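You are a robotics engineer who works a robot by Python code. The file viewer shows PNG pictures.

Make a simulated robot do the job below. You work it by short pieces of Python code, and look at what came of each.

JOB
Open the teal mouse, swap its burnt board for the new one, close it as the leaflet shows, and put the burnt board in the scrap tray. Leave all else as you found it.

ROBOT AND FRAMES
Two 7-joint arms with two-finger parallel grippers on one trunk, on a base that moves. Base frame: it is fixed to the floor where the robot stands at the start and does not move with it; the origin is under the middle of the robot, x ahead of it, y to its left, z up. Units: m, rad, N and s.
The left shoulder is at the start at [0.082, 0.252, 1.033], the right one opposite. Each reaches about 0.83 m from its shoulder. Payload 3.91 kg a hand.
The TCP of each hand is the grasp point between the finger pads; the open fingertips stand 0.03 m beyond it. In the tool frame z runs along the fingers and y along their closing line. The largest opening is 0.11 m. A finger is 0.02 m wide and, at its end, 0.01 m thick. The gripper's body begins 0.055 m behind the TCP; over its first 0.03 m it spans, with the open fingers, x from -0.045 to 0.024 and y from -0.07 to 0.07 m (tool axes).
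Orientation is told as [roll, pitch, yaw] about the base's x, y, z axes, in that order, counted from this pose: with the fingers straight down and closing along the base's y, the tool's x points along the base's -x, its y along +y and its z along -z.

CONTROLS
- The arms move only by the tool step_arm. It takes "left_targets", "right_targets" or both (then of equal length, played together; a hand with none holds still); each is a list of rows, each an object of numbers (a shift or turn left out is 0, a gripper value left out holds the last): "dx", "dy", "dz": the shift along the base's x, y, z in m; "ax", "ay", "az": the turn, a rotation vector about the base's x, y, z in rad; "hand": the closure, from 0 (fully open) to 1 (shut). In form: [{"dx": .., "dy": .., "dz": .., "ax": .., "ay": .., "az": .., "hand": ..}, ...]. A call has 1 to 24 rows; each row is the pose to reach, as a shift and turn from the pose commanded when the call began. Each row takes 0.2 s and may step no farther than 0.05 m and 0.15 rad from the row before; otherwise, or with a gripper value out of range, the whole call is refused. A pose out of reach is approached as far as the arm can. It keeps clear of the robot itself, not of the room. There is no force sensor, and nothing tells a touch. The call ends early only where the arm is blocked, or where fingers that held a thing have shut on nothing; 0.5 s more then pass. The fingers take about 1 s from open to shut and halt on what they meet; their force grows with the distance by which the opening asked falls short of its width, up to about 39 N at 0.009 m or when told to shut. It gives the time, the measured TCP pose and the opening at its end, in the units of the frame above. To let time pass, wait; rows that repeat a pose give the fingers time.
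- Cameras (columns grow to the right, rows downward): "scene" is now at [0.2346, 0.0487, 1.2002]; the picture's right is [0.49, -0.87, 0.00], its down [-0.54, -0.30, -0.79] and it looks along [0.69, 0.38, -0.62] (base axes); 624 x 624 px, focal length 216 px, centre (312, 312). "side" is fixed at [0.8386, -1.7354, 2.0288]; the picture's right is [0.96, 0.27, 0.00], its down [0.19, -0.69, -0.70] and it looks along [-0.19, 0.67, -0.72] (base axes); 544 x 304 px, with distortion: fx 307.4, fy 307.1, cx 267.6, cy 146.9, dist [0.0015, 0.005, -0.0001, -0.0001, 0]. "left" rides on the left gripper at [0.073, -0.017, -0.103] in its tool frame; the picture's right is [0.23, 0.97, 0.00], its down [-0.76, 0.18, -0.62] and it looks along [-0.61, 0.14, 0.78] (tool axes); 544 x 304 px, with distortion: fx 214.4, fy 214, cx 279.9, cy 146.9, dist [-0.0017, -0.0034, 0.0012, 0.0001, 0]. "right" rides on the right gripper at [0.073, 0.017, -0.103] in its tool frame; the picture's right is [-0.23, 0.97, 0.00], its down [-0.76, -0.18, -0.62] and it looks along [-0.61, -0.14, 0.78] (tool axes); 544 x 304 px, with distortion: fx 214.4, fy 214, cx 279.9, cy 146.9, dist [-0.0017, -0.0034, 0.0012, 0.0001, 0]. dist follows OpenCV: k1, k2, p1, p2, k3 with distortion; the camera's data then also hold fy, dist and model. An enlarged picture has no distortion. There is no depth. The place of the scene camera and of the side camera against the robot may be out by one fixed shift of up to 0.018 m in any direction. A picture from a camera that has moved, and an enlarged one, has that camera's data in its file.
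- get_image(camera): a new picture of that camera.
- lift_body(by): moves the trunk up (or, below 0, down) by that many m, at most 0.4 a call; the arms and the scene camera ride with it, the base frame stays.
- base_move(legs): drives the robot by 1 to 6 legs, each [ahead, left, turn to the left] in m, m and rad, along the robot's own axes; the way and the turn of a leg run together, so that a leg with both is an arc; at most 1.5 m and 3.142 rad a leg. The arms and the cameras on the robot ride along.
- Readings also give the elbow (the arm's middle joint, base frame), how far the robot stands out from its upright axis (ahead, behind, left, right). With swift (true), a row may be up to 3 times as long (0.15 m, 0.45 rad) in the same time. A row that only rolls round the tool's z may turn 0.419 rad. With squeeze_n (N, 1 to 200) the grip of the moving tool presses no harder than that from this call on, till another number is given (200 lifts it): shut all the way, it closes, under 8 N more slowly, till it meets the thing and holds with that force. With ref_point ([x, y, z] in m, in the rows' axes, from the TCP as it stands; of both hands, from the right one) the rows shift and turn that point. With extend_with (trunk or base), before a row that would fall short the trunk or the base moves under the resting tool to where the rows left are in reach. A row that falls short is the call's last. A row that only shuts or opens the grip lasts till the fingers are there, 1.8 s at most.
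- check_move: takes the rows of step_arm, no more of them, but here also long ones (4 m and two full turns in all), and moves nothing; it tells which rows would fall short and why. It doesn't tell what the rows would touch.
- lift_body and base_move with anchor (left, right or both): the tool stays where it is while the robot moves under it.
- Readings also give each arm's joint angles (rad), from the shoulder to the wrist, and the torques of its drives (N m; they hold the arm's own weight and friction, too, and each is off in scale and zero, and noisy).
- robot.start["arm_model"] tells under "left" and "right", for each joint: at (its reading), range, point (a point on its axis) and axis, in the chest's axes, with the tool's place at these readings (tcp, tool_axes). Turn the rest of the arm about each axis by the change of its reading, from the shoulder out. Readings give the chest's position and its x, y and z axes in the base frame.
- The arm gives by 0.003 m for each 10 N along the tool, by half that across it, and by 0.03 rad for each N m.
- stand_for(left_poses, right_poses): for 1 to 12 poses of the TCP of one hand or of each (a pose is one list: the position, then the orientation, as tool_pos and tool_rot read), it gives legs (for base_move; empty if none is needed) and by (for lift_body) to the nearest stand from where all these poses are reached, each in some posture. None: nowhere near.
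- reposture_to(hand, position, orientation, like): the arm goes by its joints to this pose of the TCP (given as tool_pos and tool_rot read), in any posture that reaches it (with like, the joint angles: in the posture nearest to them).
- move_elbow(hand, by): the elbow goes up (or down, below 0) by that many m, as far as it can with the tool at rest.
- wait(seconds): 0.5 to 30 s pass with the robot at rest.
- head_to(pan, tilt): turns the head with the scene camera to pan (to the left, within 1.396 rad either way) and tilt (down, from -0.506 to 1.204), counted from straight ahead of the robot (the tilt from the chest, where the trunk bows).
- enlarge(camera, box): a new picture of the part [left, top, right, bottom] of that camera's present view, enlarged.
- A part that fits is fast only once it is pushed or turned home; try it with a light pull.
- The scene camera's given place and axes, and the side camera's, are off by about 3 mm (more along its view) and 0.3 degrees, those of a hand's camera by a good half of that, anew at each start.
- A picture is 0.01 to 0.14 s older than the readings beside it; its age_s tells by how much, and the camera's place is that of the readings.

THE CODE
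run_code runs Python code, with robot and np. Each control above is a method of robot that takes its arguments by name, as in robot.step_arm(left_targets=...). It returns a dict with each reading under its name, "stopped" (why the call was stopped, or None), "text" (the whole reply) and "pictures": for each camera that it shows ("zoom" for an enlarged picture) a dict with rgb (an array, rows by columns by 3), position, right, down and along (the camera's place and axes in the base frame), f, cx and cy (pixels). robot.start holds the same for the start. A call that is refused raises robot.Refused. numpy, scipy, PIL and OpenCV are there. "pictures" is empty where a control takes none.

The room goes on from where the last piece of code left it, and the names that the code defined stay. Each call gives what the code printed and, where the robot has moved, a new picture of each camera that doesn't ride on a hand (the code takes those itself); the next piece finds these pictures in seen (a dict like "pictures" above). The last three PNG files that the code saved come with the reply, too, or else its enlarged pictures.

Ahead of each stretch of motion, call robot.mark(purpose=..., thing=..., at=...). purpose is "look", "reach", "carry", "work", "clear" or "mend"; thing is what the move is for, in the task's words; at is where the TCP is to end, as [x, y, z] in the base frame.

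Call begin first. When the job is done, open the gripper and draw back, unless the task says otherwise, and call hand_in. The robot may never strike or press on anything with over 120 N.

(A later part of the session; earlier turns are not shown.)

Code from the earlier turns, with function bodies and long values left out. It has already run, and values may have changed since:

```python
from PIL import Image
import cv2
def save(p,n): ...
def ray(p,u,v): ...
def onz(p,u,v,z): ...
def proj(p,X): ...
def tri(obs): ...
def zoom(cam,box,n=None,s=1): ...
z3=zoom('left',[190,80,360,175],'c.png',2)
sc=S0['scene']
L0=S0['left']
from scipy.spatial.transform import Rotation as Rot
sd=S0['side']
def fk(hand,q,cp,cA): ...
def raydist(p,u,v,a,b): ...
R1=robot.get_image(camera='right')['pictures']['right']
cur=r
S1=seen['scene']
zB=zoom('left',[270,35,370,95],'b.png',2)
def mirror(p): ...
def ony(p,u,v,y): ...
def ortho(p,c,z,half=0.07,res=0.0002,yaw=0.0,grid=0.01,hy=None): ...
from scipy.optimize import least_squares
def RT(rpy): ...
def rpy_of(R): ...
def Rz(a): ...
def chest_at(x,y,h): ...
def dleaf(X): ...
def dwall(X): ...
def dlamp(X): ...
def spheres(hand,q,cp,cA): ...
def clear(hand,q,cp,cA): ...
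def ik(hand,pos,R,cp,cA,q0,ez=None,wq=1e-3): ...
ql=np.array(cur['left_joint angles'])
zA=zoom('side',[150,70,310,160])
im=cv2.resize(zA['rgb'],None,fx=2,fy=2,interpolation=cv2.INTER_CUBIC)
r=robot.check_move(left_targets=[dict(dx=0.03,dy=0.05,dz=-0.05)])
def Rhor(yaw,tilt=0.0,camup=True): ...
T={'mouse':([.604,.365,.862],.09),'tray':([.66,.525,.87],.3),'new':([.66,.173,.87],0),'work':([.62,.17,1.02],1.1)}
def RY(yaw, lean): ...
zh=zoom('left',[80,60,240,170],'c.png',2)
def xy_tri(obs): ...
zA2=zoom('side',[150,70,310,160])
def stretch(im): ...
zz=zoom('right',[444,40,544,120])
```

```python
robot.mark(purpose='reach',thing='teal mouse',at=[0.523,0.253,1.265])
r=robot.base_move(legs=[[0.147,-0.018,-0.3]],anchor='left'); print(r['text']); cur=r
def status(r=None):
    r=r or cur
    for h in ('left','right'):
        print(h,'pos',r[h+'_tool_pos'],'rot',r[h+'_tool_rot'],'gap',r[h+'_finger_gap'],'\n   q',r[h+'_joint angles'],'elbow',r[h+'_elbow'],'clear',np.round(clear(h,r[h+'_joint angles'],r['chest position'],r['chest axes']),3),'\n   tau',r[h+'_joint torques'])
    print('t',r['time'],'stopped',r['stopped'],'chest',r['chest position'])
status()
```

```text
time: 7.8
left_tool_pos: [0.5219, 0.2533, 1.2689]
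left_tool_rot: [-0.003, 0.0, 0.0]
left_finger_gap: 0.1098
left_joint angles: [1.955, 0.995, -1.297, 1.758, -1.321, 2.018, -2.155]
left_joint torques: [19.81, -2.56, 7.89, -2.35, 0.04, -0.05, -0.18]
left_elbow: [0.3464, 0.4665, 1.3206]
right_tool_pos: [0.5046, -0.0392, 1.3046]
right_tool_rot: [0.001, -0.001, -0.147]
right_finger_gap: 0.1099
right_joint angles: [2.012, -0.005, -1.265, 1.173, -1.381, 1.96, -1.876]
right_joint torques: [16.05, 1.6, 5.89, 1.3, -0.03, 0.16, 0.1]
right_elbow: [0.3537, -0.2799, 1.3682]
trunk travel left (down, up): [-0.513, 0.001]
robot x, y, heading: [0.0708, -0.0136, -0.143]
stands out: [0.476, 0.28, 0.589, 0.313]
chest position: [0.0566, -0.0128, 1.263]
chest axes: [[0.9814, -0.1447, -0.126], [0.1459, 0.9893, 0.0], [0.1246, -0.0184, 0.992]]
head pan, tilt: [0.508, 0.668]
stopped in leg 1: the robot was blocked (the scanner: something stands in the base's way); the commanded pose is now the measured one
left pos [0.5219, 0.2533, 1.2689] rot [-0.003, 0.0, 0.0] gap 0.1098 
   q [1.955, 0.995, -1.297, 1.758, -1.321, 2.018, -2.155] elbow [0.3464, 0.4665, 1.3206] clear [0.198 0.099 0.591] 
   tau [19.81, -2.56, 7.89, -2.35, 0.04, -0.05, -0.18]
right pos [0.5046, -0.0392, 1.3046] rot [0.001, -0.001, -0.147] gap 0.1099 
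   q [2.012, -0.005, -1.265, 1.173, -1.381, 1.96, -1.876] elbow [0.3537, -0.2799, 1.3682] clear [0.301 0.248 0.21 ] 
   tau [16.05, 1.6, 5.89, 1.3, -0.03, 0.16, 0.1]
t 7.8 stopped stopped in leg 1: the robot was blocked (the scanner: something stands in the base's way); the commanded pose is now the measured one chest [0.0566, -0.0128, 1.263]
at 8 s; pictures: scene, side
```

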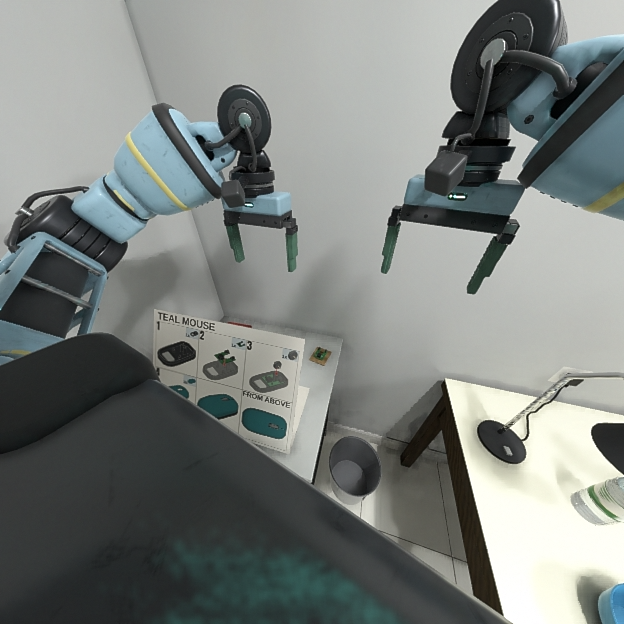

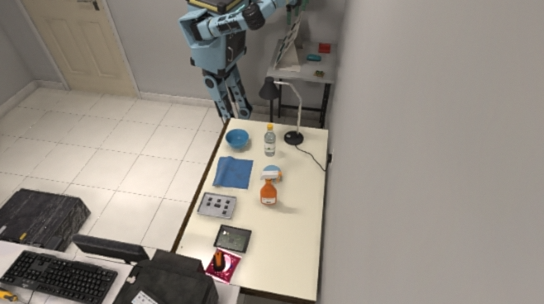

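```python
for stn in [(.071,-.014,-.143),(.071,-.014,-.3),(.071,-.014,-.45),(.071,-.014,-.6),(.071,-.014,-.8),(.11,-.08,-.45),(.04,.1,-.45)]:
    cp,cA=chest_at(*stn); print(stn)
    for k,p,yw,ln in [('m',[.604,.365,.862],.09,0),('m',[.61,.365,.862],.09,.2),('tray',[.655,.52,.87],.4,0),('new',[.66,.173,.87],0,0),('tmp',[.66,.27,0.85],0.09,.2)]:
        for ez in (None,1.4):
            q,e=ik('left',np.array(p),RY(yw,ln),cp,cA,ql,ez)
            print('  ',k,ln,ez,round(e,4),q.round(2),fk('left',q,cp,cA)[2][3].round(3),np.round(clear('left',q,cp,cA),3))
    for p,yw in [([.59,.14,1.0],.75),([.59,.14,.95],.75)]:
        q,e=ik('right',np.array(p),Rhor(yw,0,False),cp,cA,np.array([1,.3,-.8,1,0,0,0]))
        print('   R',round(e,4),q.round(2),fk('right',q,cp,cA)[2][3].round(3),np.round(clear('right',q,cp,cA),3))
```

```text
.75  0.3  -2.57  1.   -0.85  0.83 -2.62] [0.44  0.274 1.252] [0.034 0.072 0.473]
   tmp 0.2 None 0.0 [ 1.29  0.46 -1.45  0.56 -1.65  1.42 -2.82] [0.41  0.315 1.141] [-0.015  0.033  0.575]
   tmp 0.2 1.4 0.0006 [ 1.56  0.35 -2.57  0.57 -0.61  1.16 -2.94] [0.431 0.29  1.192] [0.022 0.033 0.575]
   R 0.0 [ 0.65 -0.2  -0.89  1.21  0.13 -0.12  0.16] [ 0.224 -0.198  0.991] [0.023 0.209 0.232]
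   R 0.0 [ 0.64 -0.22 -0.91  1.04  0.14  0.04  0.13] [ 0.221 -0.191  0.991] [0.041 0.209 0.239]
(0.071, -0.014, -0.3)
   m 0 None 0.0 [ 1.24  1.22 -1.61  1.44 -1.67  1.09 -2.51] [0.357 0.48  1.197] [-0.022  0.086  0.663]
   m 0 1.4 0.0001 [ 1.88  1.07 -2.57  1.44 -1.31  0.77 -2.54] [0.399 0.448 1.268] [0.008 0.109 0.663]
   m 0.2 None 0.0 [ 1.22  1.1  -1.53  1.2  -1.54  1.31 -2.67] [0.381 0.452 1.18 ] [-0.004  0.074  0.663]
   m 0.2 1.4 0.0001 [ 1.8   0.94 -2.57  1.21 -0.97  0.96 -2.8 ] [0.425 0.414 1.257] [0.034 0.074 0.656]
   tray 0 None 0.0 [ 1.16  1.11 -1.42  0.73 -1.47  1.18 -2.86] [0.376 0.456 1.175] [0.003 0.046 0.664]
   tray 0 1.4 0.0004 [ 1.64  1.01 -2.55  0.74 -0.71  0.93 -3.  ] [0.408 0.434 1.225] [0.034 0.046 0.659]
   new 0 None 0.0 [ 1.27  0.78 -1.49  1.25 -1.79  1.27 -2.34] [0.435 0.361 1.157] [0.002 0.072 0.473]
   new 0 1.4 0.0001 [ 1.82  0.56 -2.57  1.26 -1.04  0.76 -2.43] [0.474 0.298 1.272] [0.052 0.072 0.473]
   tmp 0.2 None 0.0 [ 1.23  0.81 -1.45  0.95 -1.6   1.38 -2.63] [0.428 0.372 1.15 ] [-0.007  0.033  0.575]
   tmp 0.2 1.4 0.0002 [ 1.69  0.64 -2.57  0.96 -0.75  1.   -2.8 ] [0.466 0.325 1.234] [0.057 0.033 0.575]
   R 0.0 [ 0.75 -0.3  -1.06  1.04  0.21 -0.03  0.2 ] [ 0.219 -0.192  1.017] [0.023 0.209 0.237]
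   R 0.0 [ 0.74 -0.34 -1.09  0.84  0.17  0.14  0.23] [ 0.217 -0.178  1.02 ] [0.041 0.209 0.247]
(0.071, -0.014, -0.45)
   m 0 None 0.0 [ 1.29  1.45 -1.77  1.58 -1.63  0.97 -2.45] [0.379 0.482 1.228] [-0.005  0.086  0.65 ]
   m 0 1.4 0.0 [ 1.96  1.38 -2.57  1.58 -1.51  0.84 -2.45] [0.398 0.469 1.257] [0.007 0.1   0.648]
   m 0.2 None 0.0 [ 1.23  1.35 -1.67  1.37 -1.45  1.18 -2.63] [0.403 0.461 1.212] [0.016 0.074 0.644]
   m 0.2 1.4 0.0001 [ 1.88  1.23 -2.57  1.37 -1.16  0.97 -2.7 ] [0.432 0.436 1.259] [0.037 0.074 0.639]
   tray 0 None 0.0 [ 1.15  1.39 -1.64  0.94 -1.26  1.03 -2.82] [0.391 0.471 1.212] [0.023 0.046 0.647]
   tray 0 1.4 0.0001 [ 1.76  1.3  -2.57  0.94 -0.89  0.88 -2.92] [0.414 0.454 1.242] [0.041 0.046 0.643]
   new 0 None 0.0 [ 1.24  1.03 -1.53  1.45 -1.77  1.2  -2.24] [0.461 0.378 1.175] [0.022 0.072 0.473]
   new 0 1.4 0.0001 [ 1.88  0.82 -2.57  1.45 -1.25  0.75 -2.27] [0.499 0.32  1.279] [0.062 0.072 0.473]
   tmp 0.2 None 0.0 [ 1.19  1.08 -1.51  1.18 -1.52  1.28 -2.53] [0.449 0.395 1.173] [0.016 0.033 0.575]
   tmp 0.2 1.4 0.0001 [ 1.76  0.92 -2.57  1.18 -0.91  0.93 -2.68] [0.488 0.348 1.25 ] [0.072 0.033 0.575]
   R 0.0002 [ 0.92 -0.4  -1.39  0.86  1.07  0.13 -0.35] [ 0.225 -0.192  1.059] [0.023 0.209 0.232]
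   R 0.0126 [ 0.94 -0.4  -1.57  0.76  1.09  0.26 -0.22] [ 0.226 -0.191  1.06 ] [0.037 0.218 0.232]
(0.071, -0.014, -0.6)
   m 0 None 0.0 [ 1.39  1.67 -1.97  1.68 -1.62  0.87 -2.43] [0.396 0.476 1.251] [0.005 0.094 0.626]
   m 0 1.4 0.0001 [-0.6   1.96 -0.44  1.68 -1.07  0.41 -2.61] [0.471 0.399 1.329] [0.037 0.109 0.61 ]
   m 0.2 None 0.0 [ 1.32  1.57 -1.88  1.49 -1.38  1.06 -2.63] [0.423 0.456 1.241] [0.031 0.074 0.62 ]
   m 0.2 1.4 0.0001 [ 1.37  1.57 -1.94  1.49 -1.38  1.06 -2.63] [0.423 0.456 1.241] [0.03  0.074 0.62 ]
   tray 0 None 0.0 [ 1.31  1.6  -2.    1.06 -1.08  0.89 -2.86] [0.412 0.464 1.243] [0.041 0.046 0.622]
   tray 0 1.4 0.0002 [ 0.91  1.6  -1.62  1.06 -1.06  0.88 -2.87] [0.414 0.463 1.245] [0.042 0.046 0.622]
   new 0 None 0.0 [ 1.26  1.26 -1.63  1.6  -1.73  1.1  -2.16] [0.485 0.383 1.204] [0.046 0.072 0.473]
   new 0 1.4 0.0001 [ 1.93  1.11 -2.57  1.6  -1.46  0.79 -2.15] [0.515 0.342 1.274] [0.067 0.072 0.473]
   tmp 0.2 None 0.0 [ 1.2   1.32 -1.66  1.35 -1.42  1.14 -2.49] [0.473 0.401 1.205] [0.048 0.033 0.575]
   tmp 0.2 1.4 0.0001 [ 1.83  1.2  -2.57  1.35 -1.09  0.91 -2.58] [0.501 0.368 1.254] [0.079 0.033 0.575]
   R 0.0336 [ 0.99 -0.4  -1.57  0.98 -1.63 -0.12  2.5 ] [ 0.204 -0.217  1.069] [0.029 0.235 0.231]
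   R 0.0446 [ 0.9  -0.4  -1.57  0.89  1.    0.15 -0.2 ] [ 0.19  -0.208  1.051] [0.036 0.244 0.249]
(0.071, -0.014, -0.8)
   m 0 None 0.0 [ 1.64  2.02 -2.21  1.76 -1.69  0.88 -2.48] [0.39  0.467 1.25 ] [0.003 0.102 0.591]
   m 0 1.4 0.0001 [ 0.39  1.88 -1.45  1.76 -1.25  0.4  -2.56] [0.477 0.4   1.331] [0.039 0.109 0.577]
   m 0.2 None 0.0 [ 1.59  1.89 -2.2   1.58 -1.41  1.02 -2.65] [0.429 0.447 1.252] [0.035 0.074 0.585]
   m 0.2 1.4 0.0001 [ 0.27  1.81 -1.29  1.58 -0.94  0.67 -2.84] [0.491 0.391 1.313] [0.067 0.074 0.574]
   tray 0 None 0.0 [ 2.05  2.08 -2.3   1.12 -1.55  1.13 -2.84] [0.381 0.463 1.191] [0.012 0.046 0.588]
   tray 0 1.4 0.0003 [ 1.32  1.84 -2.22  1.13 -0.87  0.77 -3.  ] [0.441 0.439 1.268] [0.057 0.046 0.584]
   new 0 None 0.0 [ 1.34  1.56 -1.85  1.77 -1.72  0.95 -2.09] [0.512 0.374 1.241] [0.063 0.072 0.473]
   new 0 1.4 0.0 [ 1.59  1.56 -2.11  1.77 -1.71  0.95 -2.09] [0.512 0.374 1.242] [0.063 0.072 0.473]
   tmp 0.2 None 0.0 [ 1.32  1.61 -1.96  1.5  -1.32  0.97 -2.5 ] [0.5   0.387 1.244] [0.078 0.033 0.57 ]
   tmp 0.2 1.4 0.0001 [ 0.79  1.61 -1.45  1.5  -1.3   0.95 -2.51] [0.503 0.385 1.249] [0.08  0.033 0.569]
   R 0.0783 [ 0.88 -0.4  -1.57  1.12 -1.01 -0.01  1.77] [ 0.146 -0.224  1.047] [0.052 0.276 0.255]
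   R 0.0853 [ 0.8  -0.4  -1.57  1.04  0.2   0.06  0.48] [ 0.133 -0.211  1.03 ] [0.048 0.283 0.267]
(0.11, -0.08, -0.45)
   m 0 None 0.0 [ 1.35  1.61 -1.91  1.61 -1.59  0.89 -2.59] [0.377 0.444 1.246] [-0.003  0.109  0.585]
   m 0 1.4 0.0001 [ 0.76  1.61 -1.34  1.61 -1.57  0.87 -2.59] [0.38  0.442 1.251] [-0.001  0.109  0.584]
   m 0.2 None 0.0 [ 1.28  1.5  -1.81  1.42 -1.4   1.1  -2.75] [0.406 0.425 1.232] [0.021 0.074 0.579]
   m 0.2 1.4 0.0 [ 1.94  1.45 -2.57  1.42 -1.3   1.02 -2.77] [0.419 0.417 1.25 ] [0.03  0.074 0.577]
   tray 0 None 0.0002 [ 0.72  1.46 -1.25  0.88 -1.19  1.02 -3.  ] [0.404 0.424 1.212] [0.027 0.046 0.578]
   tray 0 1.4 0.001 [ 0.86  1.47 -1.43  0.88 -1.15  1.   -3.  ] [0.406 0.423 1.216] [0.029 0.046 0.578]
   new 0 None 0.0 [ 1.25  1.23 -1.62  1.63 -1.76  1.12 -2.25] [0.466 0.368 1.2  ] [0.036 0.072 0.473]
   new 0 1.4 0.0001 [ 1.93  1.07 -2.57  1.63 -1.47  0.78 -2.23] [0.503 0.327 1.276] [0.063 0.072 0.473]
   tmp 0.2 None 0.0 [ 1.2   1.27 -1.63  1.33 -1.47  1.19 -2.59] [0.456 0.378 1.198] [0.036 0.033 0.566]
   tmp 0.2 1.4 0.0001 [ 1.82  1.13 -2.57  1.33 -1.08  0.92 -2.68] [0.492 0.345 1.255] [0.075 0.033 0.56 ]
   R 0.0224 [ 0.93 -0.4  -1.57  1.03 -1.07 -0.26  1.89] [ 0.262 -0.256  1.057] [0.031 0.222 0.161]
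   R 0.0324 [ 0.85 -0.4  -1.57  0.93  1.67  0.24 -0.91] [ 0.247 -0.249  1.04 ] [0.043 0.229 0.179]
(0.04, 0.1, -0.45)
   m 0 None 0.0 [ 1.24  1.22 -1.61  1.55 -1.73  1.1  -2.23] [0.398 0.544 1.196] [-0.006  0.026  0.663]
   m 0 1.4 0.0001 [ 1.9   1.05 -2.57  1.55 -1.4   0.76 -2.23] [0.436 0.503 1.271] [0.022 0.071 0.663]
   m 0.2 None 0.0 [ 1.22  1.12 -1.54  1.33 -1.54  1.28 -2.42] [0.414 0.519 1.182] [0.013 0.052 0.665]
   m 0.2 1.4 0.0001 [ 1.83  0.95 -2.57  1.33 -1.01  0.91 -2.55] [0.453 0.472 1.264] [0.048 0.074 0.665]
   tray 0 None 0.0 [ 1.21  1.28 -1.58  1.11 -1.48  1.08 -2.48] [0.384 0.561 1.202] [0.021 0.008 0.756]
   tray 0 1.4 0.0001 [ 1.82  1.17 -2.57  1.12 -1.03  0.84 -2.58] [0.415 0.533 1.254] [0.047 0.038 0.751]
   new 0 None 0.0 [ 1.28  0.7  -1.47  1.16 -1.8   1.29 -2.21] [0.461 0.39  1.152] [0.002 0.072 0.473]
   new 0 1.4 0.0001 [ 1.79  0.49 -2.57  1.16 -0.97  0.78 -2.32] [0.485 0.324 1.265] [0.056 0.072 0.473]
   tmp 0.2 None 0.0 [ 1.22  0.79 -1.44  0.98 -1.6   1.37 -2.44] [0.451 0.423 1.148] [-0.001  0.033  0.575]
   tmp 0.2 1.4 0.0002 [ 1.7   0.62 -2.57  0.98 -0.73  0.97 -2.62] [0.482 0.369 1.236] [0.068 0.033 0.575]
   R 0.0 [ 1.02 -0.18 -1.37  0.95  0.29  0.17  0.55] [ 0.2   -0.157  1.063] [0.023 0.209 0.274]
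   R 0.0 [ 0.95 -0.26 -1.33  0.72  0.14  0.33  0.61] [ 0.193 -0.125  1.052] [0.041 0.209 0.295]
at 8 s; pictures: none, as the robot has not moved
```

```python
robot.mark(purpose='reach',thing='teal mouse',at=[0.522,0.253,1.268])
r=robot.base_move(legs=[[0,0,-0.28]],anchor='left'); cur=r; print(r['robot x, y, heading'],r['stands out']); status()
```

```text
[0.074, -0.0146, -0.429] [0.476, 0.28, 0.644, 0.313]
left pos [0.5228, 0.2524, 1.2694] rot [-0.005, 0.001, -0.003] gap 0.1098 
   q [2.566, 1.403, -1.874, 1.998, -1.189, 2.007, -2.058] elbow [0.37, 0.4858, 1.3158] clear [0.183 0.086 0.589] 
   tau [10.16, -10.73, 7.63, -2.83, 0.06, -0.03, -0.16]
right pos [0.4793, -0.1587, 1.3037] rot [0.002, -0.003, -0.428] gap 0.1099 
   q [2.011, -0.005, -1.267, 1.173, -1.381, 1.96, -1.876] elbow [0.2691, -0.3491, 1.3715] clear [0.372 0.278 0.229] 
   tau [15.87, 1.13, 5.33, 1.3, -0.06, 0.21, 0.14]
t 10.7 stopped None chest [0.0599, -0.0082, 1.2619]
at 11 s; pictures: scene, side
```

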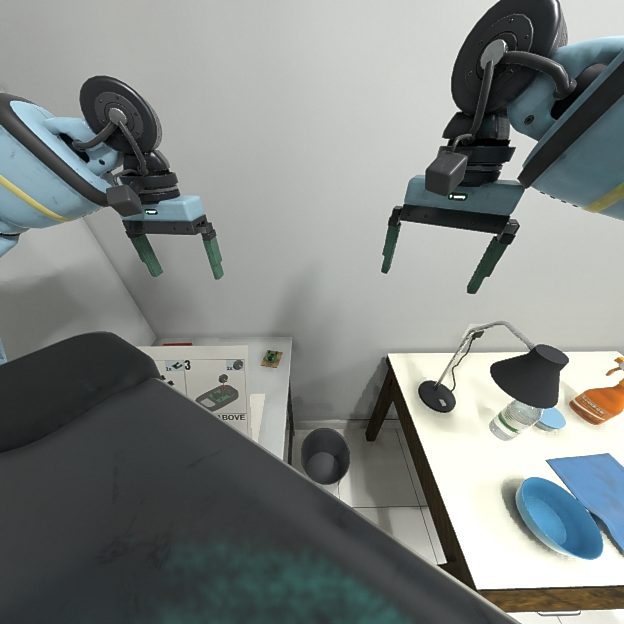

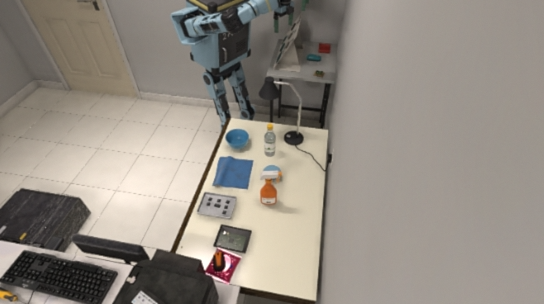

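```python
from scipy.spatial.transform import Slerp
from scipy.interpolate import PchipInterpolator
def pose(h,r=None):
    r=r or cur; return np.array(r[h+'_tool_pos'],float),RT(r[h+'_tool_rot'])
CMD={h:pose(h) for h in ('left','right')}
def path(h,wps,step=0.035,astep=0.11,n=None,ease=True):
    # wps: list of (pos,R); smooth path through them
    P=[CMD[h][0]]+[np.array(w[0],float) for w in wps]; Rs=[CMD[h][1]]
    for w in wps: Rs.append(Rs[-1] if w[1] is None else w[1])
    d=[max(np.linalg.norm(P[i+1]-P[i])/step,Rot.from_matrix(Rs[i+1]@Rs[i].T).magnitude()/astep,1e-3) for i in range(len(wps))]
    s=np.r_[0,np.cumsum(d)]
    N=n or max(1,int(np.ceil(s[-1]*1.05))+(1 if s[-1]>2 else 0))
    w=np.ones(N)
    if ease and N>=4: w[0]=w[-1]=0.55
    t=np.minimum(np.cumsum(w)/w.sum()*s[-1],s[-1])
    pp=PchipInterpolator(s,np.array(P))(t); rr=Slerp(s,Rot.from_matrix(np.array(Rs)))(t).as_matrix()
    return list(zip(pp,rr))
def torows(h,pl,gap=None):
    p0,R0=CMD[h]; rows=[]
    for i,(p,R) in enumerate(pl):
        d=p-p0; a=Rot.from_matrix(R@R0.T).as_rotvec()
        row=dict(dx=float(d[0]),dy=float(d[1]),dz=float(d[2]),ax=float(a[0]),ay=float(a[1]),az=float(a[2]))
        g=gap[i] if isinstance(gap,(list,tuple)) else gap
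        if g is not None: row['hand']=float(np.clip(1-g/0.11,0,1))
        rows.append(row)
    return rows
def predict(h,pl,verbose=True):
    q=np.array(cur[h+'_joint angles']); cp,cA=cur['chest position'],cur['chest axes']; out=[]
    for p,R in pl:
        q,e=ik(h,p,R,cp,cA,q); out.append((*clear(h,q,cp,cA),e))
    out=np.array(out)
    if verbose: print(h,'rows',len(pl),'min clear',out[:,:3].min(0).round(3),'err',out[:,3].max().round(4),'q end',q.round(2),'elbow',fk(h,q,cp,cA)[2][3].round(3))
    return out
LOG=[]
def run(left=None,right=None,lgap=None,rgap=None,quiet=False,**kw):
    global cur
    args={}
    if left is not None: args['left_targets']=torows('left',left,lgap)
    if right is not None: args['right_targets']=torows('right',right,rgap)
    r=robot.step_arm(**args,**kw); cur=r; LOG.append({k:v for k,v in r.items() if k!='pictures'})
    for h,pl in (('left',left),('right',right)):
        if pl is None: continue
        CMD[h]=pose(h) if r['stopped'] else (np.array(pl[-1][0]),np.array(pl[-1][1]))
        if not quiet:
            p,R=pose(h)
            print(h,'pos',p,'err mm',((p-pl[-1][0])*1000).round(1),'rot',r[h+'_tool_rot'],'rerr',Rot.from_matrix(R@pl[-1][1].T).as_rotvec().round(3),'gap',r[h+'_finger_gap'],'\n   q',r[h+'_joint angles'],'elbow',r[h+'_elbow'],'clear',np.round(clear(h,r[h+'_joint angles'],r['chest position'],r['chest axes']),3),'\n   tau',r[h+'_joint torques'],'chest',r['chest position'])
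    if r['stopped']: print('STOPPED',r['stopped'])
    extra=[l for l in r['text'].split('\n') if l.split(':')[0] not in robot.start]
    if extra: print(extra)
    return r
def pic(cam,n=None):
    p=robot.get_image(camera=cam)['pictures'][cam]
    if n: Image.fromarray(p['rgb']).resize((p['rgb'].shape[1]*2,p['rgb'].shape[0]*2),Image.BICUBIC).save(n)
    return p
def zat(cam,X,w=100,n=None,s=2):
    p=pic(cam); u,v=proj(p,X)[0]; H,W=p['rgb'].shape[:2]; h=w*H/W
    l=np.clip(u-w/2,0,W-w); t=np.clip(v-h/2,0,H-h)
    return zoom(cam,[l,t,l+w,t+h],n,s)
pl=path('left',[([0.635,0.35,0.99],RY(0.085,0.22))])
predict('left',pl)
robot.mark(purpose='reach',thing='teal mouse',at=[0.635,0.35,0.99])
r=run(left=pl,lgap=0.09); print(r['pictures'].keys())
L2=pic('left','a.png'); zM1=zat('left',[.604,.365,.835],190,'b.png'); zoom('side',[250,0,360,62],'c.png',2);
```

```text
left rows 11 min clear [0.076 0.046 0.59 ] err 0.0 q end [ 2.03  1.35 -2.25  1.45 -1.33  1.42 -2.6 ] elbow [0.405 0.462 1.273]
left pos [0.6333 0.3499 0.9902] err mm [-1.7 -0.1  0.2] rot [-0.003, 0.219, 0.082] rerr [-0.003 -0.001 -0.002] gap 0.0899 
   q [1.925, 1.36, -2.114, 1.445, -1.36, 1.449, -2.599] elbow [0.3967, 0.4652, 1.2636] clear [0.079 0.046 0.644] 
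   tau [14.45, -4.5, 8.18, -1.92, 0.08, 0.16, -0.17] chest [0.0598, -0.0083, 1.262]
["left joints allow a turn about the tool's z of: [0.349, -5.585]"]
dict_keys([])
at 13 s; pictures: scene, side, a.png, b.png, c.png
```

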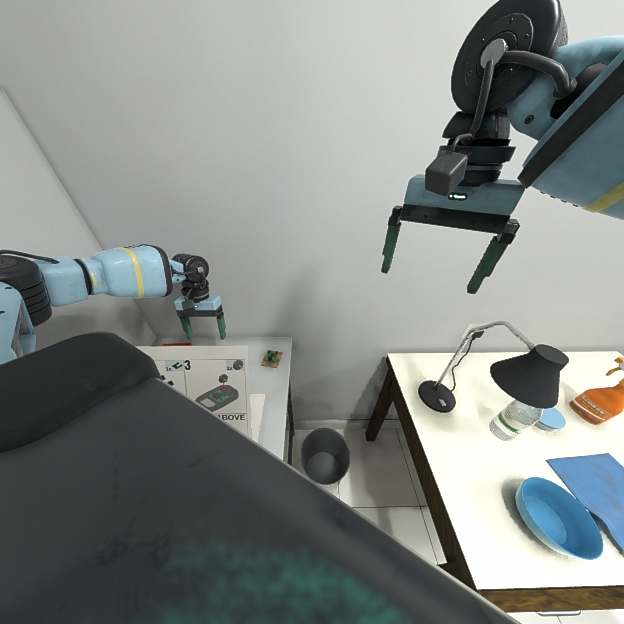

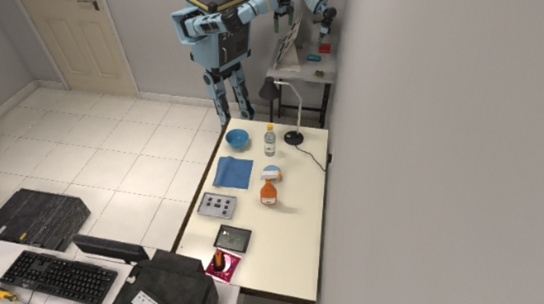

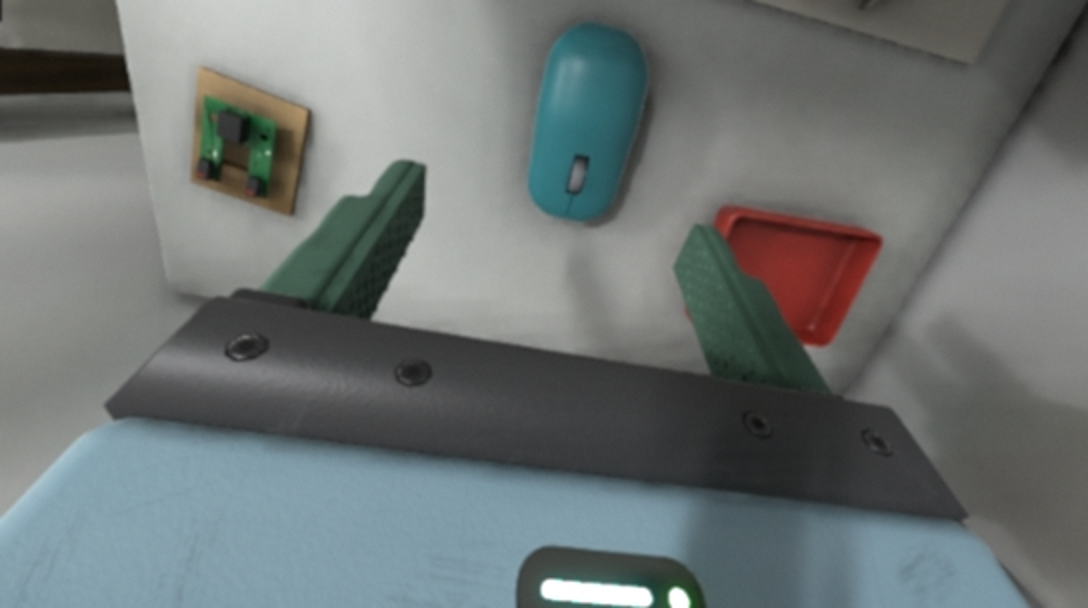

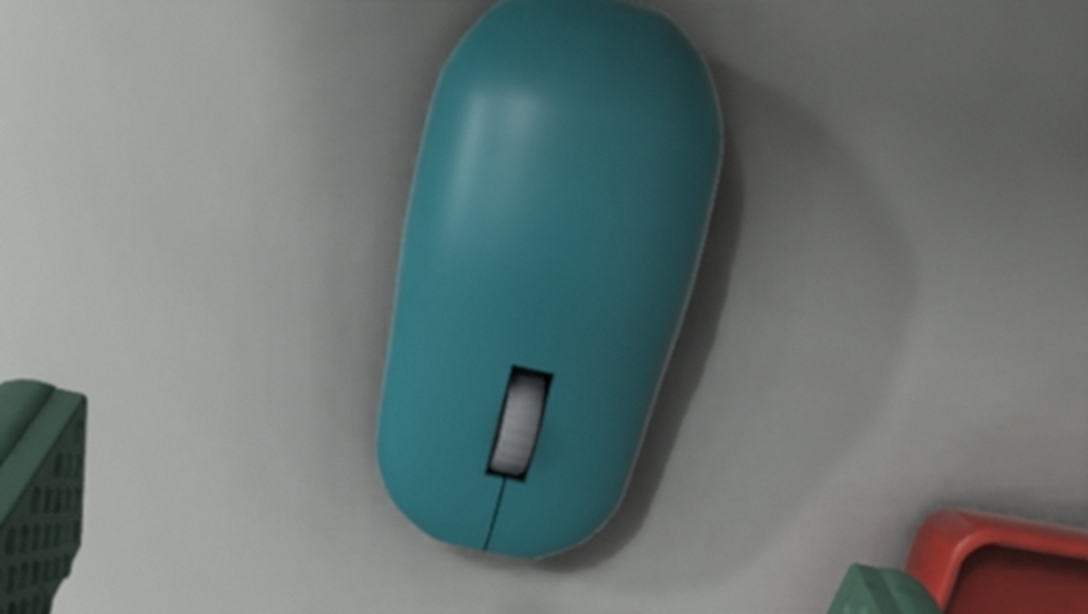

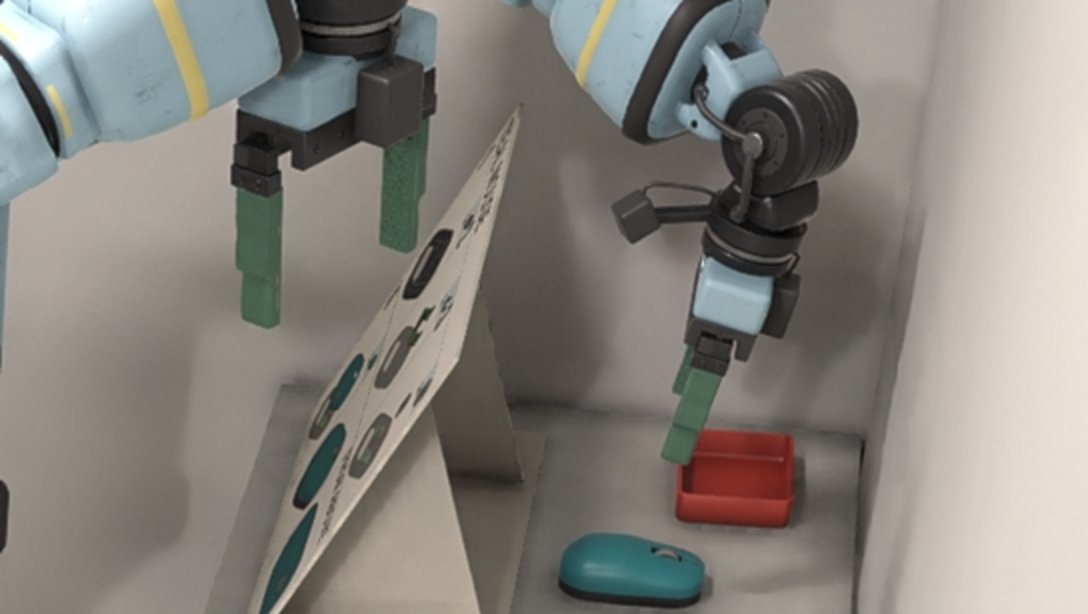

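```python
zM1=zoom('left',[195,5,395,117],'a.png',2)
zF=zoom('left',[185,60,375,166],'b.png',2)
zN1=zoom('left',[55,28,205,112],'c.png',2)
def to_tool(p,h='left',r=None):
    t,R=pose(h,r); q=dict(p)
    q['position']=R.T@(np.array(p['position'])-t)
    for k in ('right','down','along'): q[k]=R.T@np.array(p[k])
    return q
zFt=to_tool(zF); print({k:v for k,v in zFt.items() if k!='rgb'})
g=cur['left_finger_gap']/2
print(proj(zFt,[[.01,-g,.03],[-.01,-g,.03],[.01,g,.03],[-.01,g,.03]])*2)
```

```text
{'position': array([ 0.0726, -0.0169, -0.1031]), 'right': array([ 0.2261,  0.9741, -0.002 ]), 'down': array([-0.7626,  0.1757, -0.6225]), 'along': array([-0.6061,  0.1422,  0.7826]), 'f': 612.9, 'cx': 271.7, 'cy': 251.0, 'age_s': 0.032}
[[173.0692 146.2707]
 [166.0607 299.3905]
 [915.6736 304.6879]
 [854.0065 434.0249]]
at 13 s; pictures: a.png, b.png, c.png
```

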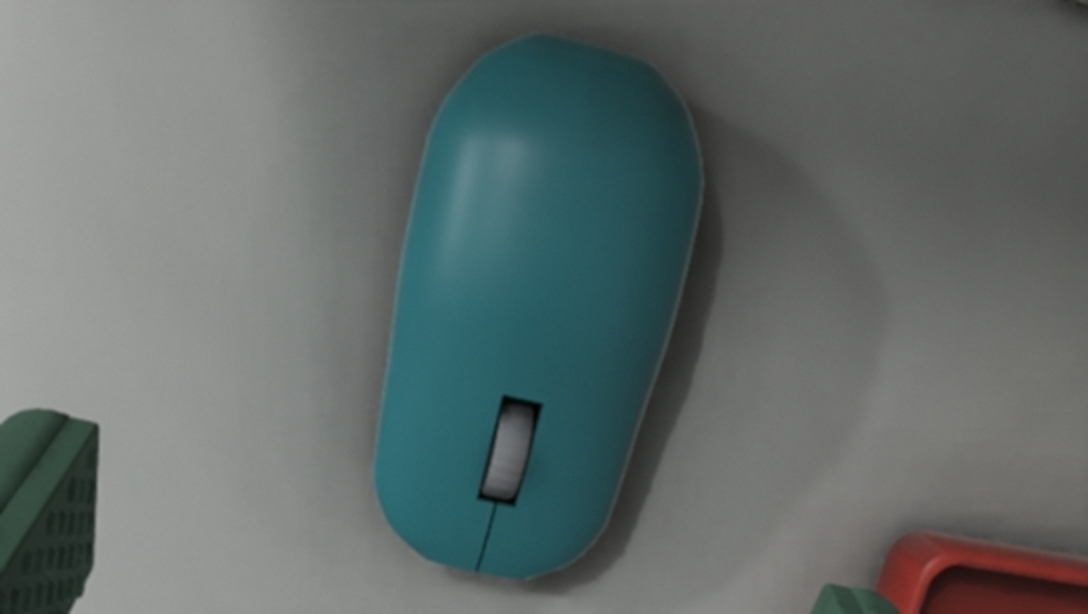

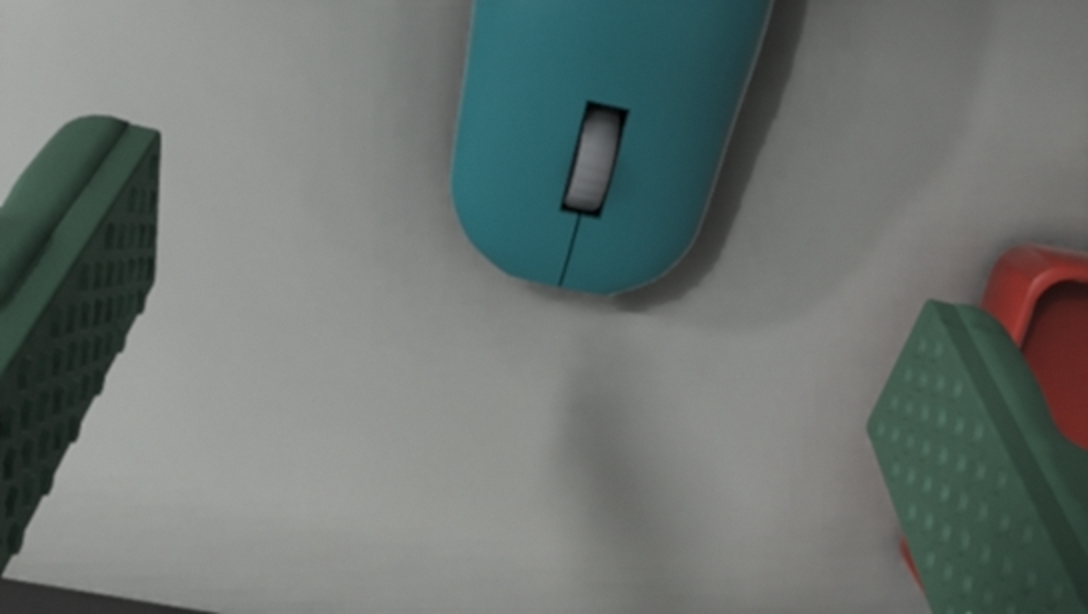

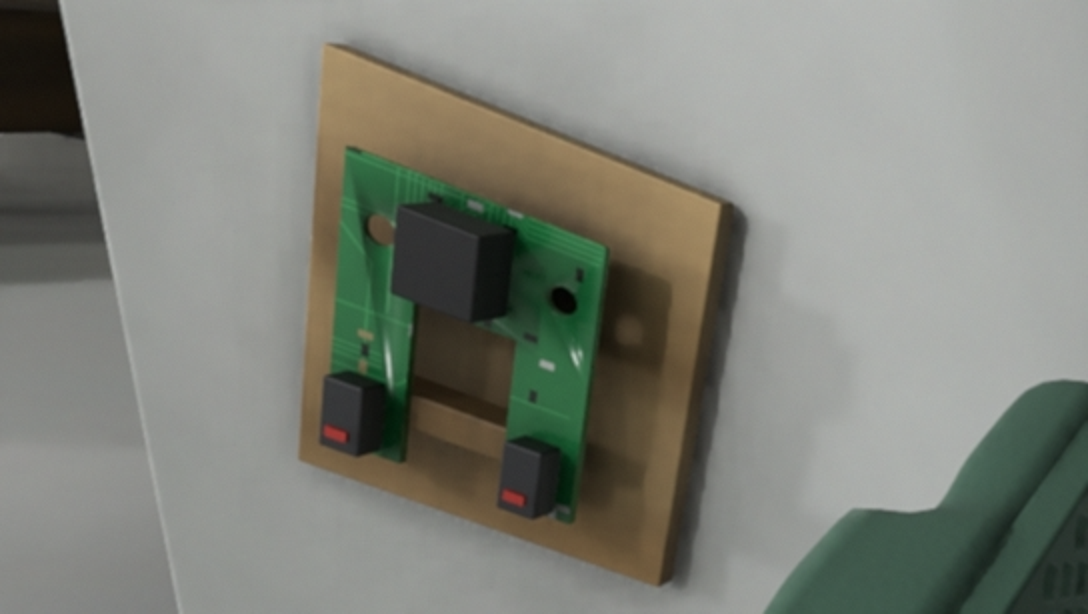

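```python
COR={'left':np.zeros(6),'right':np.zeros(6)}
def fix(p,c):
    if isinstance(c,str): c=COR[c]
    A=np.stack([p['right'],p['down'],p['along']],1); q=dict(p)
    q['position']=np.array(p['position'])+A@c[:3]
    B=A@Rot.from_rotvec(c[3:6]).as_matrix(); q['right'],q['down'],q['along']=B.T
    return q
CT={'left':{k:zFt[k] for k in ('position','right','down','along')}}
def tl(p,h='left'): return {**p,**CT[h]}
print({k:v for k,v in to_tool(L0,'left',robot.start).items() if k in CT['left']})
FO=[(tl(zF),0.0899,[(1,-1,160,132),(-1,-1,154,282),(1,1,928,300),(-1,1,867,428)]),(tl(zh),0.1098,[(1,-1,750.5,107),(-1,-1,752,258)])]
def fres(x):
    e=[]
    for p,g,pts in FO:
        for sx,sy,u,v in pts:
            e+=list((proj(fix(p,x[:6]),[sx*0.01,sy*(g/2+x[6]),0.03])[0]-[u/2,v/2])/p['f']*0.15/0.0001)
    return e+list(x[:3]/0.002)+list(x[3:6]/0.003)+[x[6]/0.001]
s=least_squares(fres,np.zeros(7),x_scale=0.001); print(s.x,np.round(s.fun,1))
print(fix(tl(zF),s.x[:6])['position'])
W={'slot rr':[(z3,899,288),(zB,485,422),(zM1,503,396)],'slot rl':[(z3,932,291),(zB,518,426),(zM1,543,404)],'slot fr':[(z3,873,347),(zB,459,505),(zM1,478,497)],'slot fl':[(z3,904,352),(zB,491,510),(zM1,515,506)],
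'board nr':[(z3,102,201),(zh,932,44),(zN1,346,147)],'board nl':[(z3,246,239),(zh,1016,71),(zN1,605,247)],'stand fr':[(z3,50,339),(zh,892,147),(zN1,300,459)],'stand fl':[(z3,253,392),(zh,1014,184),(zN1,659,585)],'stand nl':[(z3,301,196),(zh,1047,46),(zN1,722,204)],'red r':[(z3,94,351),(zh,923,145),(zN1,336,435)],'red l':[(z3,194,376),(zh,982,162),(zN1,513,498)]}
for c in (np.zeros(6),s.x[:6]):
  for k,o in W.items(): print(k,tri([(fix(p,c),u/2,v/2) for p,u,v in o]))
```

```text
{'position': array([ 0.0727, -0.0164, -0.1044]), 'right': array([0.226 , 0.9742, 0.0004]), 'down': array([-0.7605,  0.1767, -0.6249]), 'along': array([-0.6087,  0.1409,  0.7808])}
[ 0.      0.0013 -0.0014 -0.0013  0.0003 -0.0051  0.0021] [-1.  -1.9 -1.6  1.9  1.  -0.5 -1.  -0.3  1.7  0.4  0.8  0.5  0.   0.7
 -0.7 -0.4  0.1 -1.7  2.1]
[ 0.0724 -0.0169 -0.105 ]
slot rr (array([0.6148, 0.3593, 0.8599]), [0.0012, 0.0012, 0.0008])
slot rl (array([0.6139, 0.3676, 0.8597]), [0.001, 0.001, 0.0009])
slot fr (array([0.6373, 0.3615, 0.8542]), [0.0008, 0.0013, 0.001])
slot fl (array([0.6366, 0.3697, 0.8547]), [0.0007, 0.0011, 0.0009])
board nr (array([0.6469, 0.1568, 0.8408]), [0.0005, 0.0007, 0.0013])
board nl (array([0.6502, 0.194 , 0.8408]), [0.0005, 0.0008, 0.0011])
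stand fr (array([0.7036, 0.1403, 0.8293]), [0.0005, 0.001, 0.0013])
stand fl (array([0.7091, 0.199 , 0.8297]), [0.0007, 0.0009, 0.0013])
stand nl (array([0.6405, 0.2056, 0.8294]), [0.0006, 0.0005, 0.0011])
red r (array([0.6911, 0.1573, 0.8466]), [0.0007, 0.0012, 0.0018])
red l (array([0.6929, 0.1845, 0.8477]), [0.0005, 0.001, 0.0014])
slot rr (array([0.6158, 0.3593, 0.8607]), [0.0008, 0.001, 0.0007])
slot rl (array([0.6148, 0.3676, 0.8606]), [0.0006, 0.0009, 0.0007])
slot fr (array([0.6383, 0.3616, 0.8551]), [0.0005, 0.0012, 0.0009])
slot fl (array([0.6376, 0.3698, 0.8556]), [0.0004, 0.0011, 0.0008])
board nr (array([0.649 , 0.1563, 0.8419]), [0.0005, 0.0008, 0.0011])
board nl (array([0.6521, 0.1936, 0.8419]), [0.0002, 0.0008, 0.001])
stand fr (array([0.706 , 0.1399, 0.8305]), [0.0003, 0.001, 0.0012])
stand fl (array([0.7112, 0.1988, 0.8309]), [0.0004, 0.0008, 0.0012])
stand nl (array([0.6424, 0.2051, 0.8303]), [0.0004, 0.0007, 0.001])
red r (array([0.6934, 0.1569, 0.8479]), [0.0005, 0.0012, 0.0016])
red l (array([0.695 , 0.1843, 0.8489]), [0.0003, 0.001, 0.0012])
at 13 s; pictures: none, as the robot has not moved
```

```python
COR['left']=s.x[:6]*0.7
def teal(im):
    im=im.astype(float); return ((im[...,1]+im[...,2])/2-im[...,0])/(im.sum(-1)/3+10)
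o=ortho(fix(zM1,'left'),[0.602,0.363],0.838,res=0.0002,hy=0.045,yaw=0.09,grid=0)
m=teal(o)>0.2
xs=np.where(m.sum(0)>20)[0]; print('x',(xs.min()-350)*.2,(xs.max()-350)*.2)
for i in range(100,620,25):
    ys=np.where(m[:,i])[0]; print((i-350)*.2,'w',round((ys.max()-ys.min()+1)*.2,1),'c',round(-((ys.max()+ys.min())/2-225)*.2,1))
Image.fromarray(ortho(fix(zM1,'left'),[0.602,0.363],0.838,res=0.00014,hy=0.045,yaw=0.09)).save('a.png')
zs=zoom('side',[304,52,325,64],'b.png',2)
for ln in (0.1,0.16,0.22):
    R=RY(0.09,ln); predict('left',path('left',[(np.array([.596,.3625,.838])-0.03*R[:,2],R)]))
zoom('scene',[0,220,240,400],'c.png',2);
```

```text
x -53.6 55.800000000000004
-50.0 w 34.4 c -0.3
-45.0 w 45.6 c -0.1
-40.0 w 52.6 c 0.2
-35.0 w 56.8 c 0.1
-30.0 w 58.4 c 0.1
-25.0 w 59.0 c -0.0
-20.0 w 59.4 c 0.2
-15.0 w 59.8 c 0.2
-10.0 w 59.8 c 0.2
-5.0 w 59.8 c 0.2
0.0 w 59.2 c 0.1
5.0 w 58.6 c 0.2
10.0 w 58.0 c 0.1
15.0 w 57.6 c 0.1
20.0 w 57.4 c 0.2
25.0 w 57.0 c 0.2
30.0 w 56.6 c 0.2
35.0 w 56.2 c 0.2
40.0 w 54.4 c 0.3
45.0 w 49.8 c 0.4
50.0 w 41.8 c 0.4
left rows 5 min clear [0.011 0.054 0.646] err 0.0 q end [ 1.71  1.38 -2.23  1.53 -1.47  1.   -2.53] elbow [0.395 0.47  1.242]
left rows 5 min clear [0.018 0.052 0.644] err 0.0 q end [ 1.69  1.35 -2.22  1.47 -1.39  1.05 -2.59] elbow [0.404 0.462 1.241]
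left rows 5 min clear [0.025 0.051 0.642] err 0.0 q end [ 1.66  1.31 -2.21  1.4  -1.31  1.1  -2.64] elbow [0.413 0.454 1.238]
at 13 s; pictures: a.png, b.png, c.png
```

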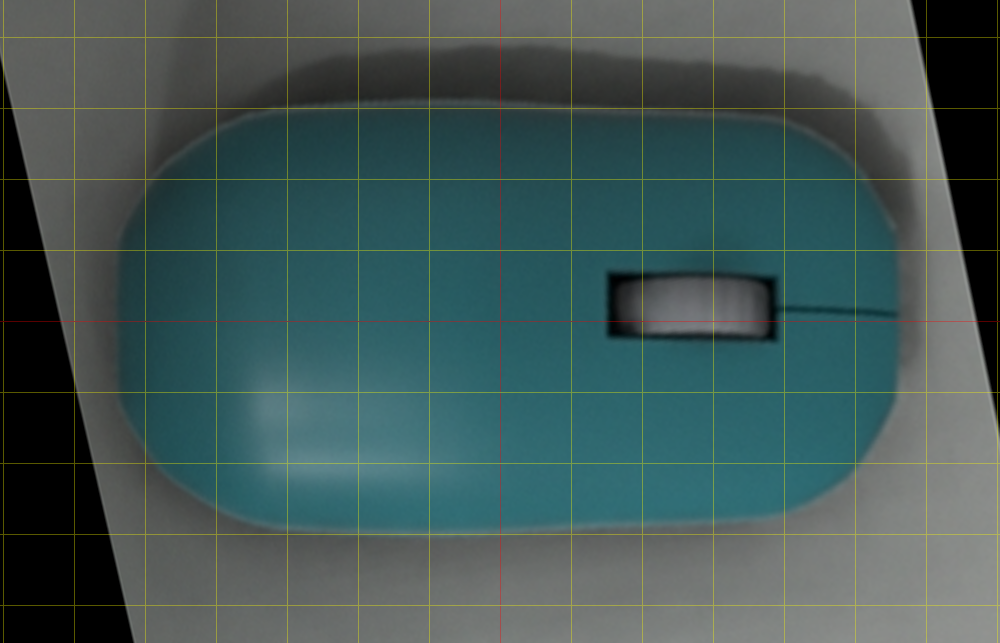

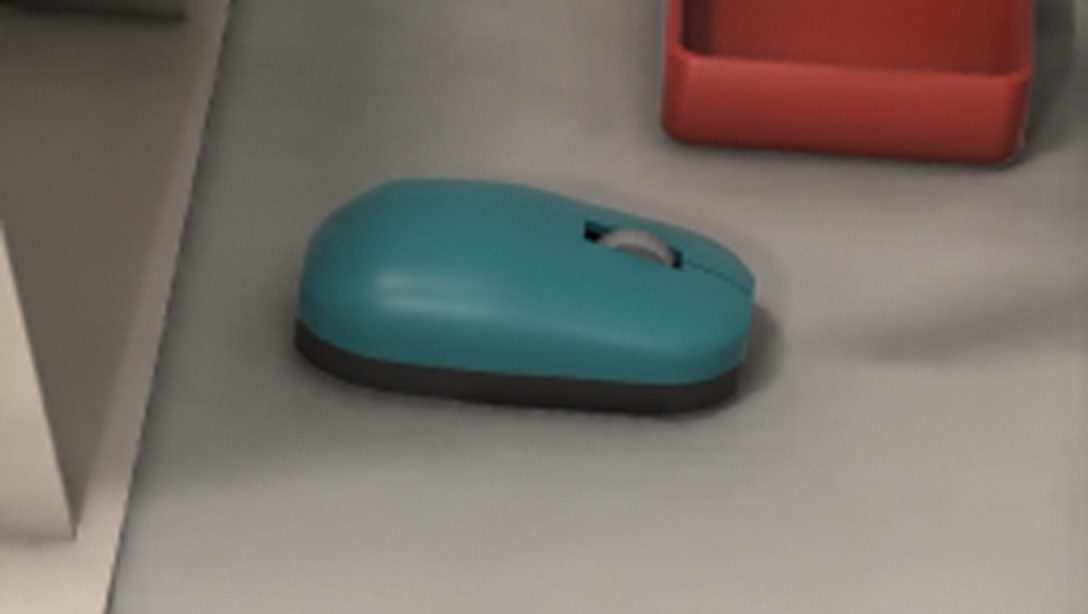

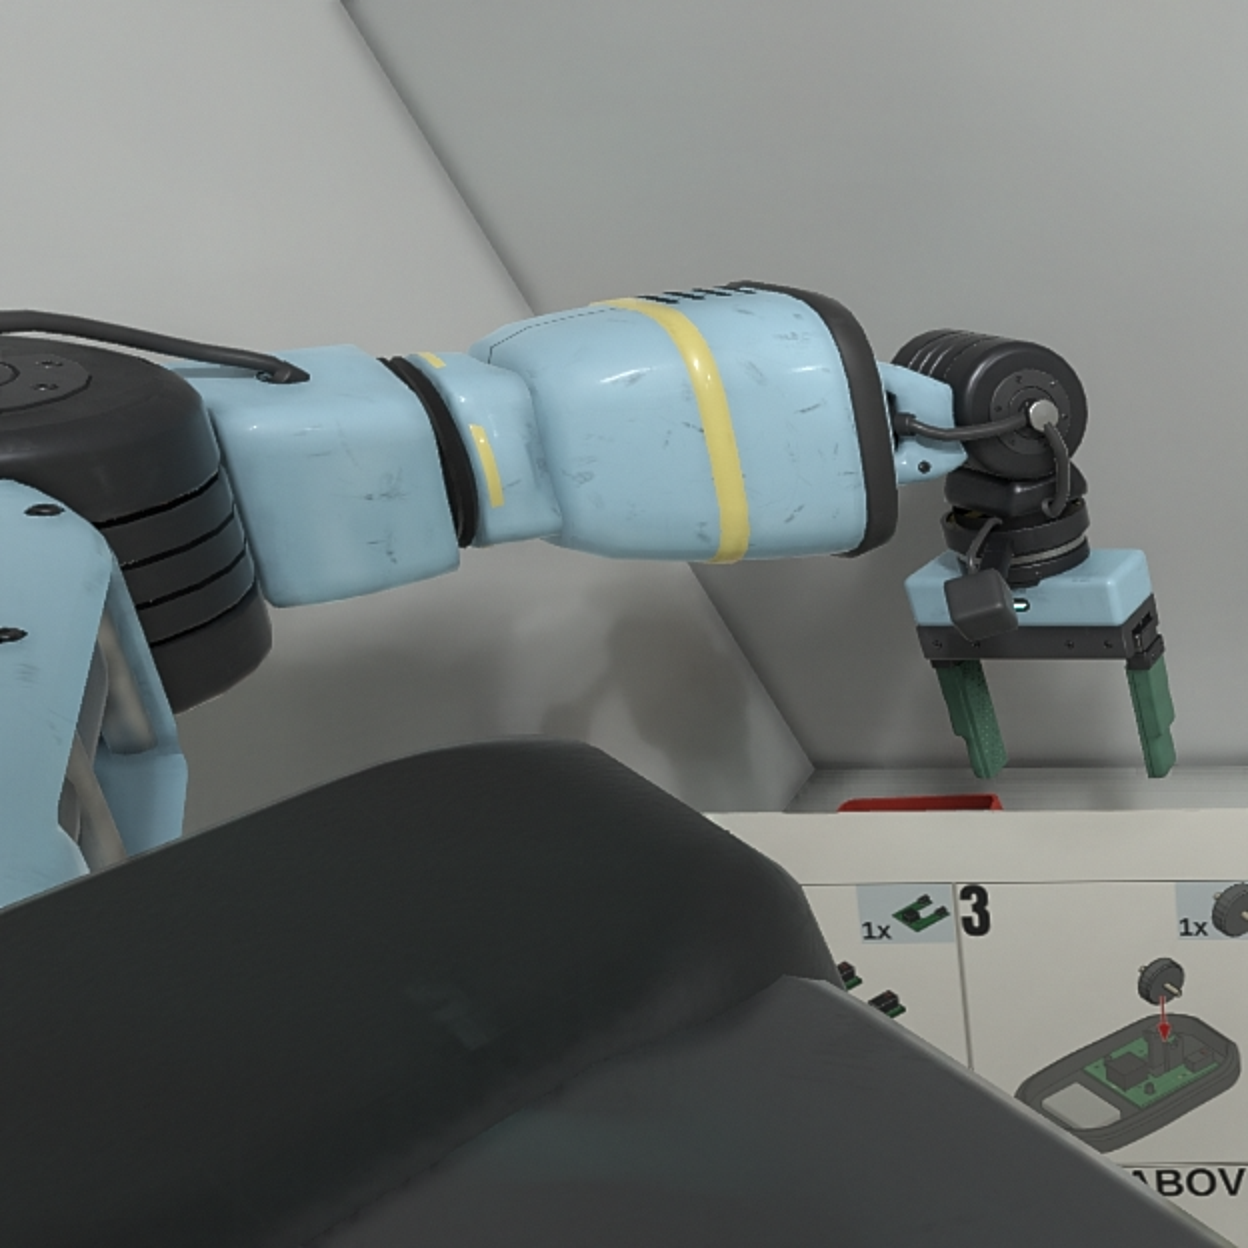

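```python
def at_tip(p,R): return (np.array(p,float)-0.03*R[:,2],R)
def tip(h='left',r=None):
    p,R=pose(h,r); return p+0.03*R[:,2]
RG=RY(0.093,0.22)
robot.mark(purpose='reach',thing='top shell of the teal mouse',at=at_tip([.598,.3627,.840],RG)[0].tolist())
pl=path('left',[at_tip([.604,.362,.885],RG),at_tip([.599,.3627,.841],RG)],step=0.025)
predict('left',pl)
r=run(left=pl,lgap=0.074); print('tip',tip())
L3=pic('left'); zM2=zoom('left',[100,0,460,201],'a.png',2); zs2=zoom('side',[280,0,350,40],'b.png',2); zs3=zoom('side',[300,48,330,65],'c.png',2)
```

```text
left rows 7 min clear [0.028 0.051 0.641] err 0.0 q end [ 1.67  1.31 -2.21  1.39 -1.31  1.11 -2.65] elbow [0.414 0.453 1.239]
left pos [0.6051 0.3625 0.867 ] err mm [-0.4 -0.8 -3.3] rot [-0.001, 0.223, 0.089] rerr [-0.001  0.003 -0.004] gap 0.074 
   q [1.63, 1.304, -2.162, 1.384, -1.319, 1.117, -2.648] elbow [0.4099, 0.4533, 1.2328] clear [0.027 0.073 0.641] 
   tau [15.3, 1.24, 6.74, -2.0, 0.03, 0.06, -0.16] chest [0.06, -0.0083, 1.2619]
["left joints allow a turn about the tool's z of: [0.349, -5.585]"]
tip [0.5985 0.3619 0.8377]
at 15 s; pictures: scene, side, a.png, b.png, c.png
```

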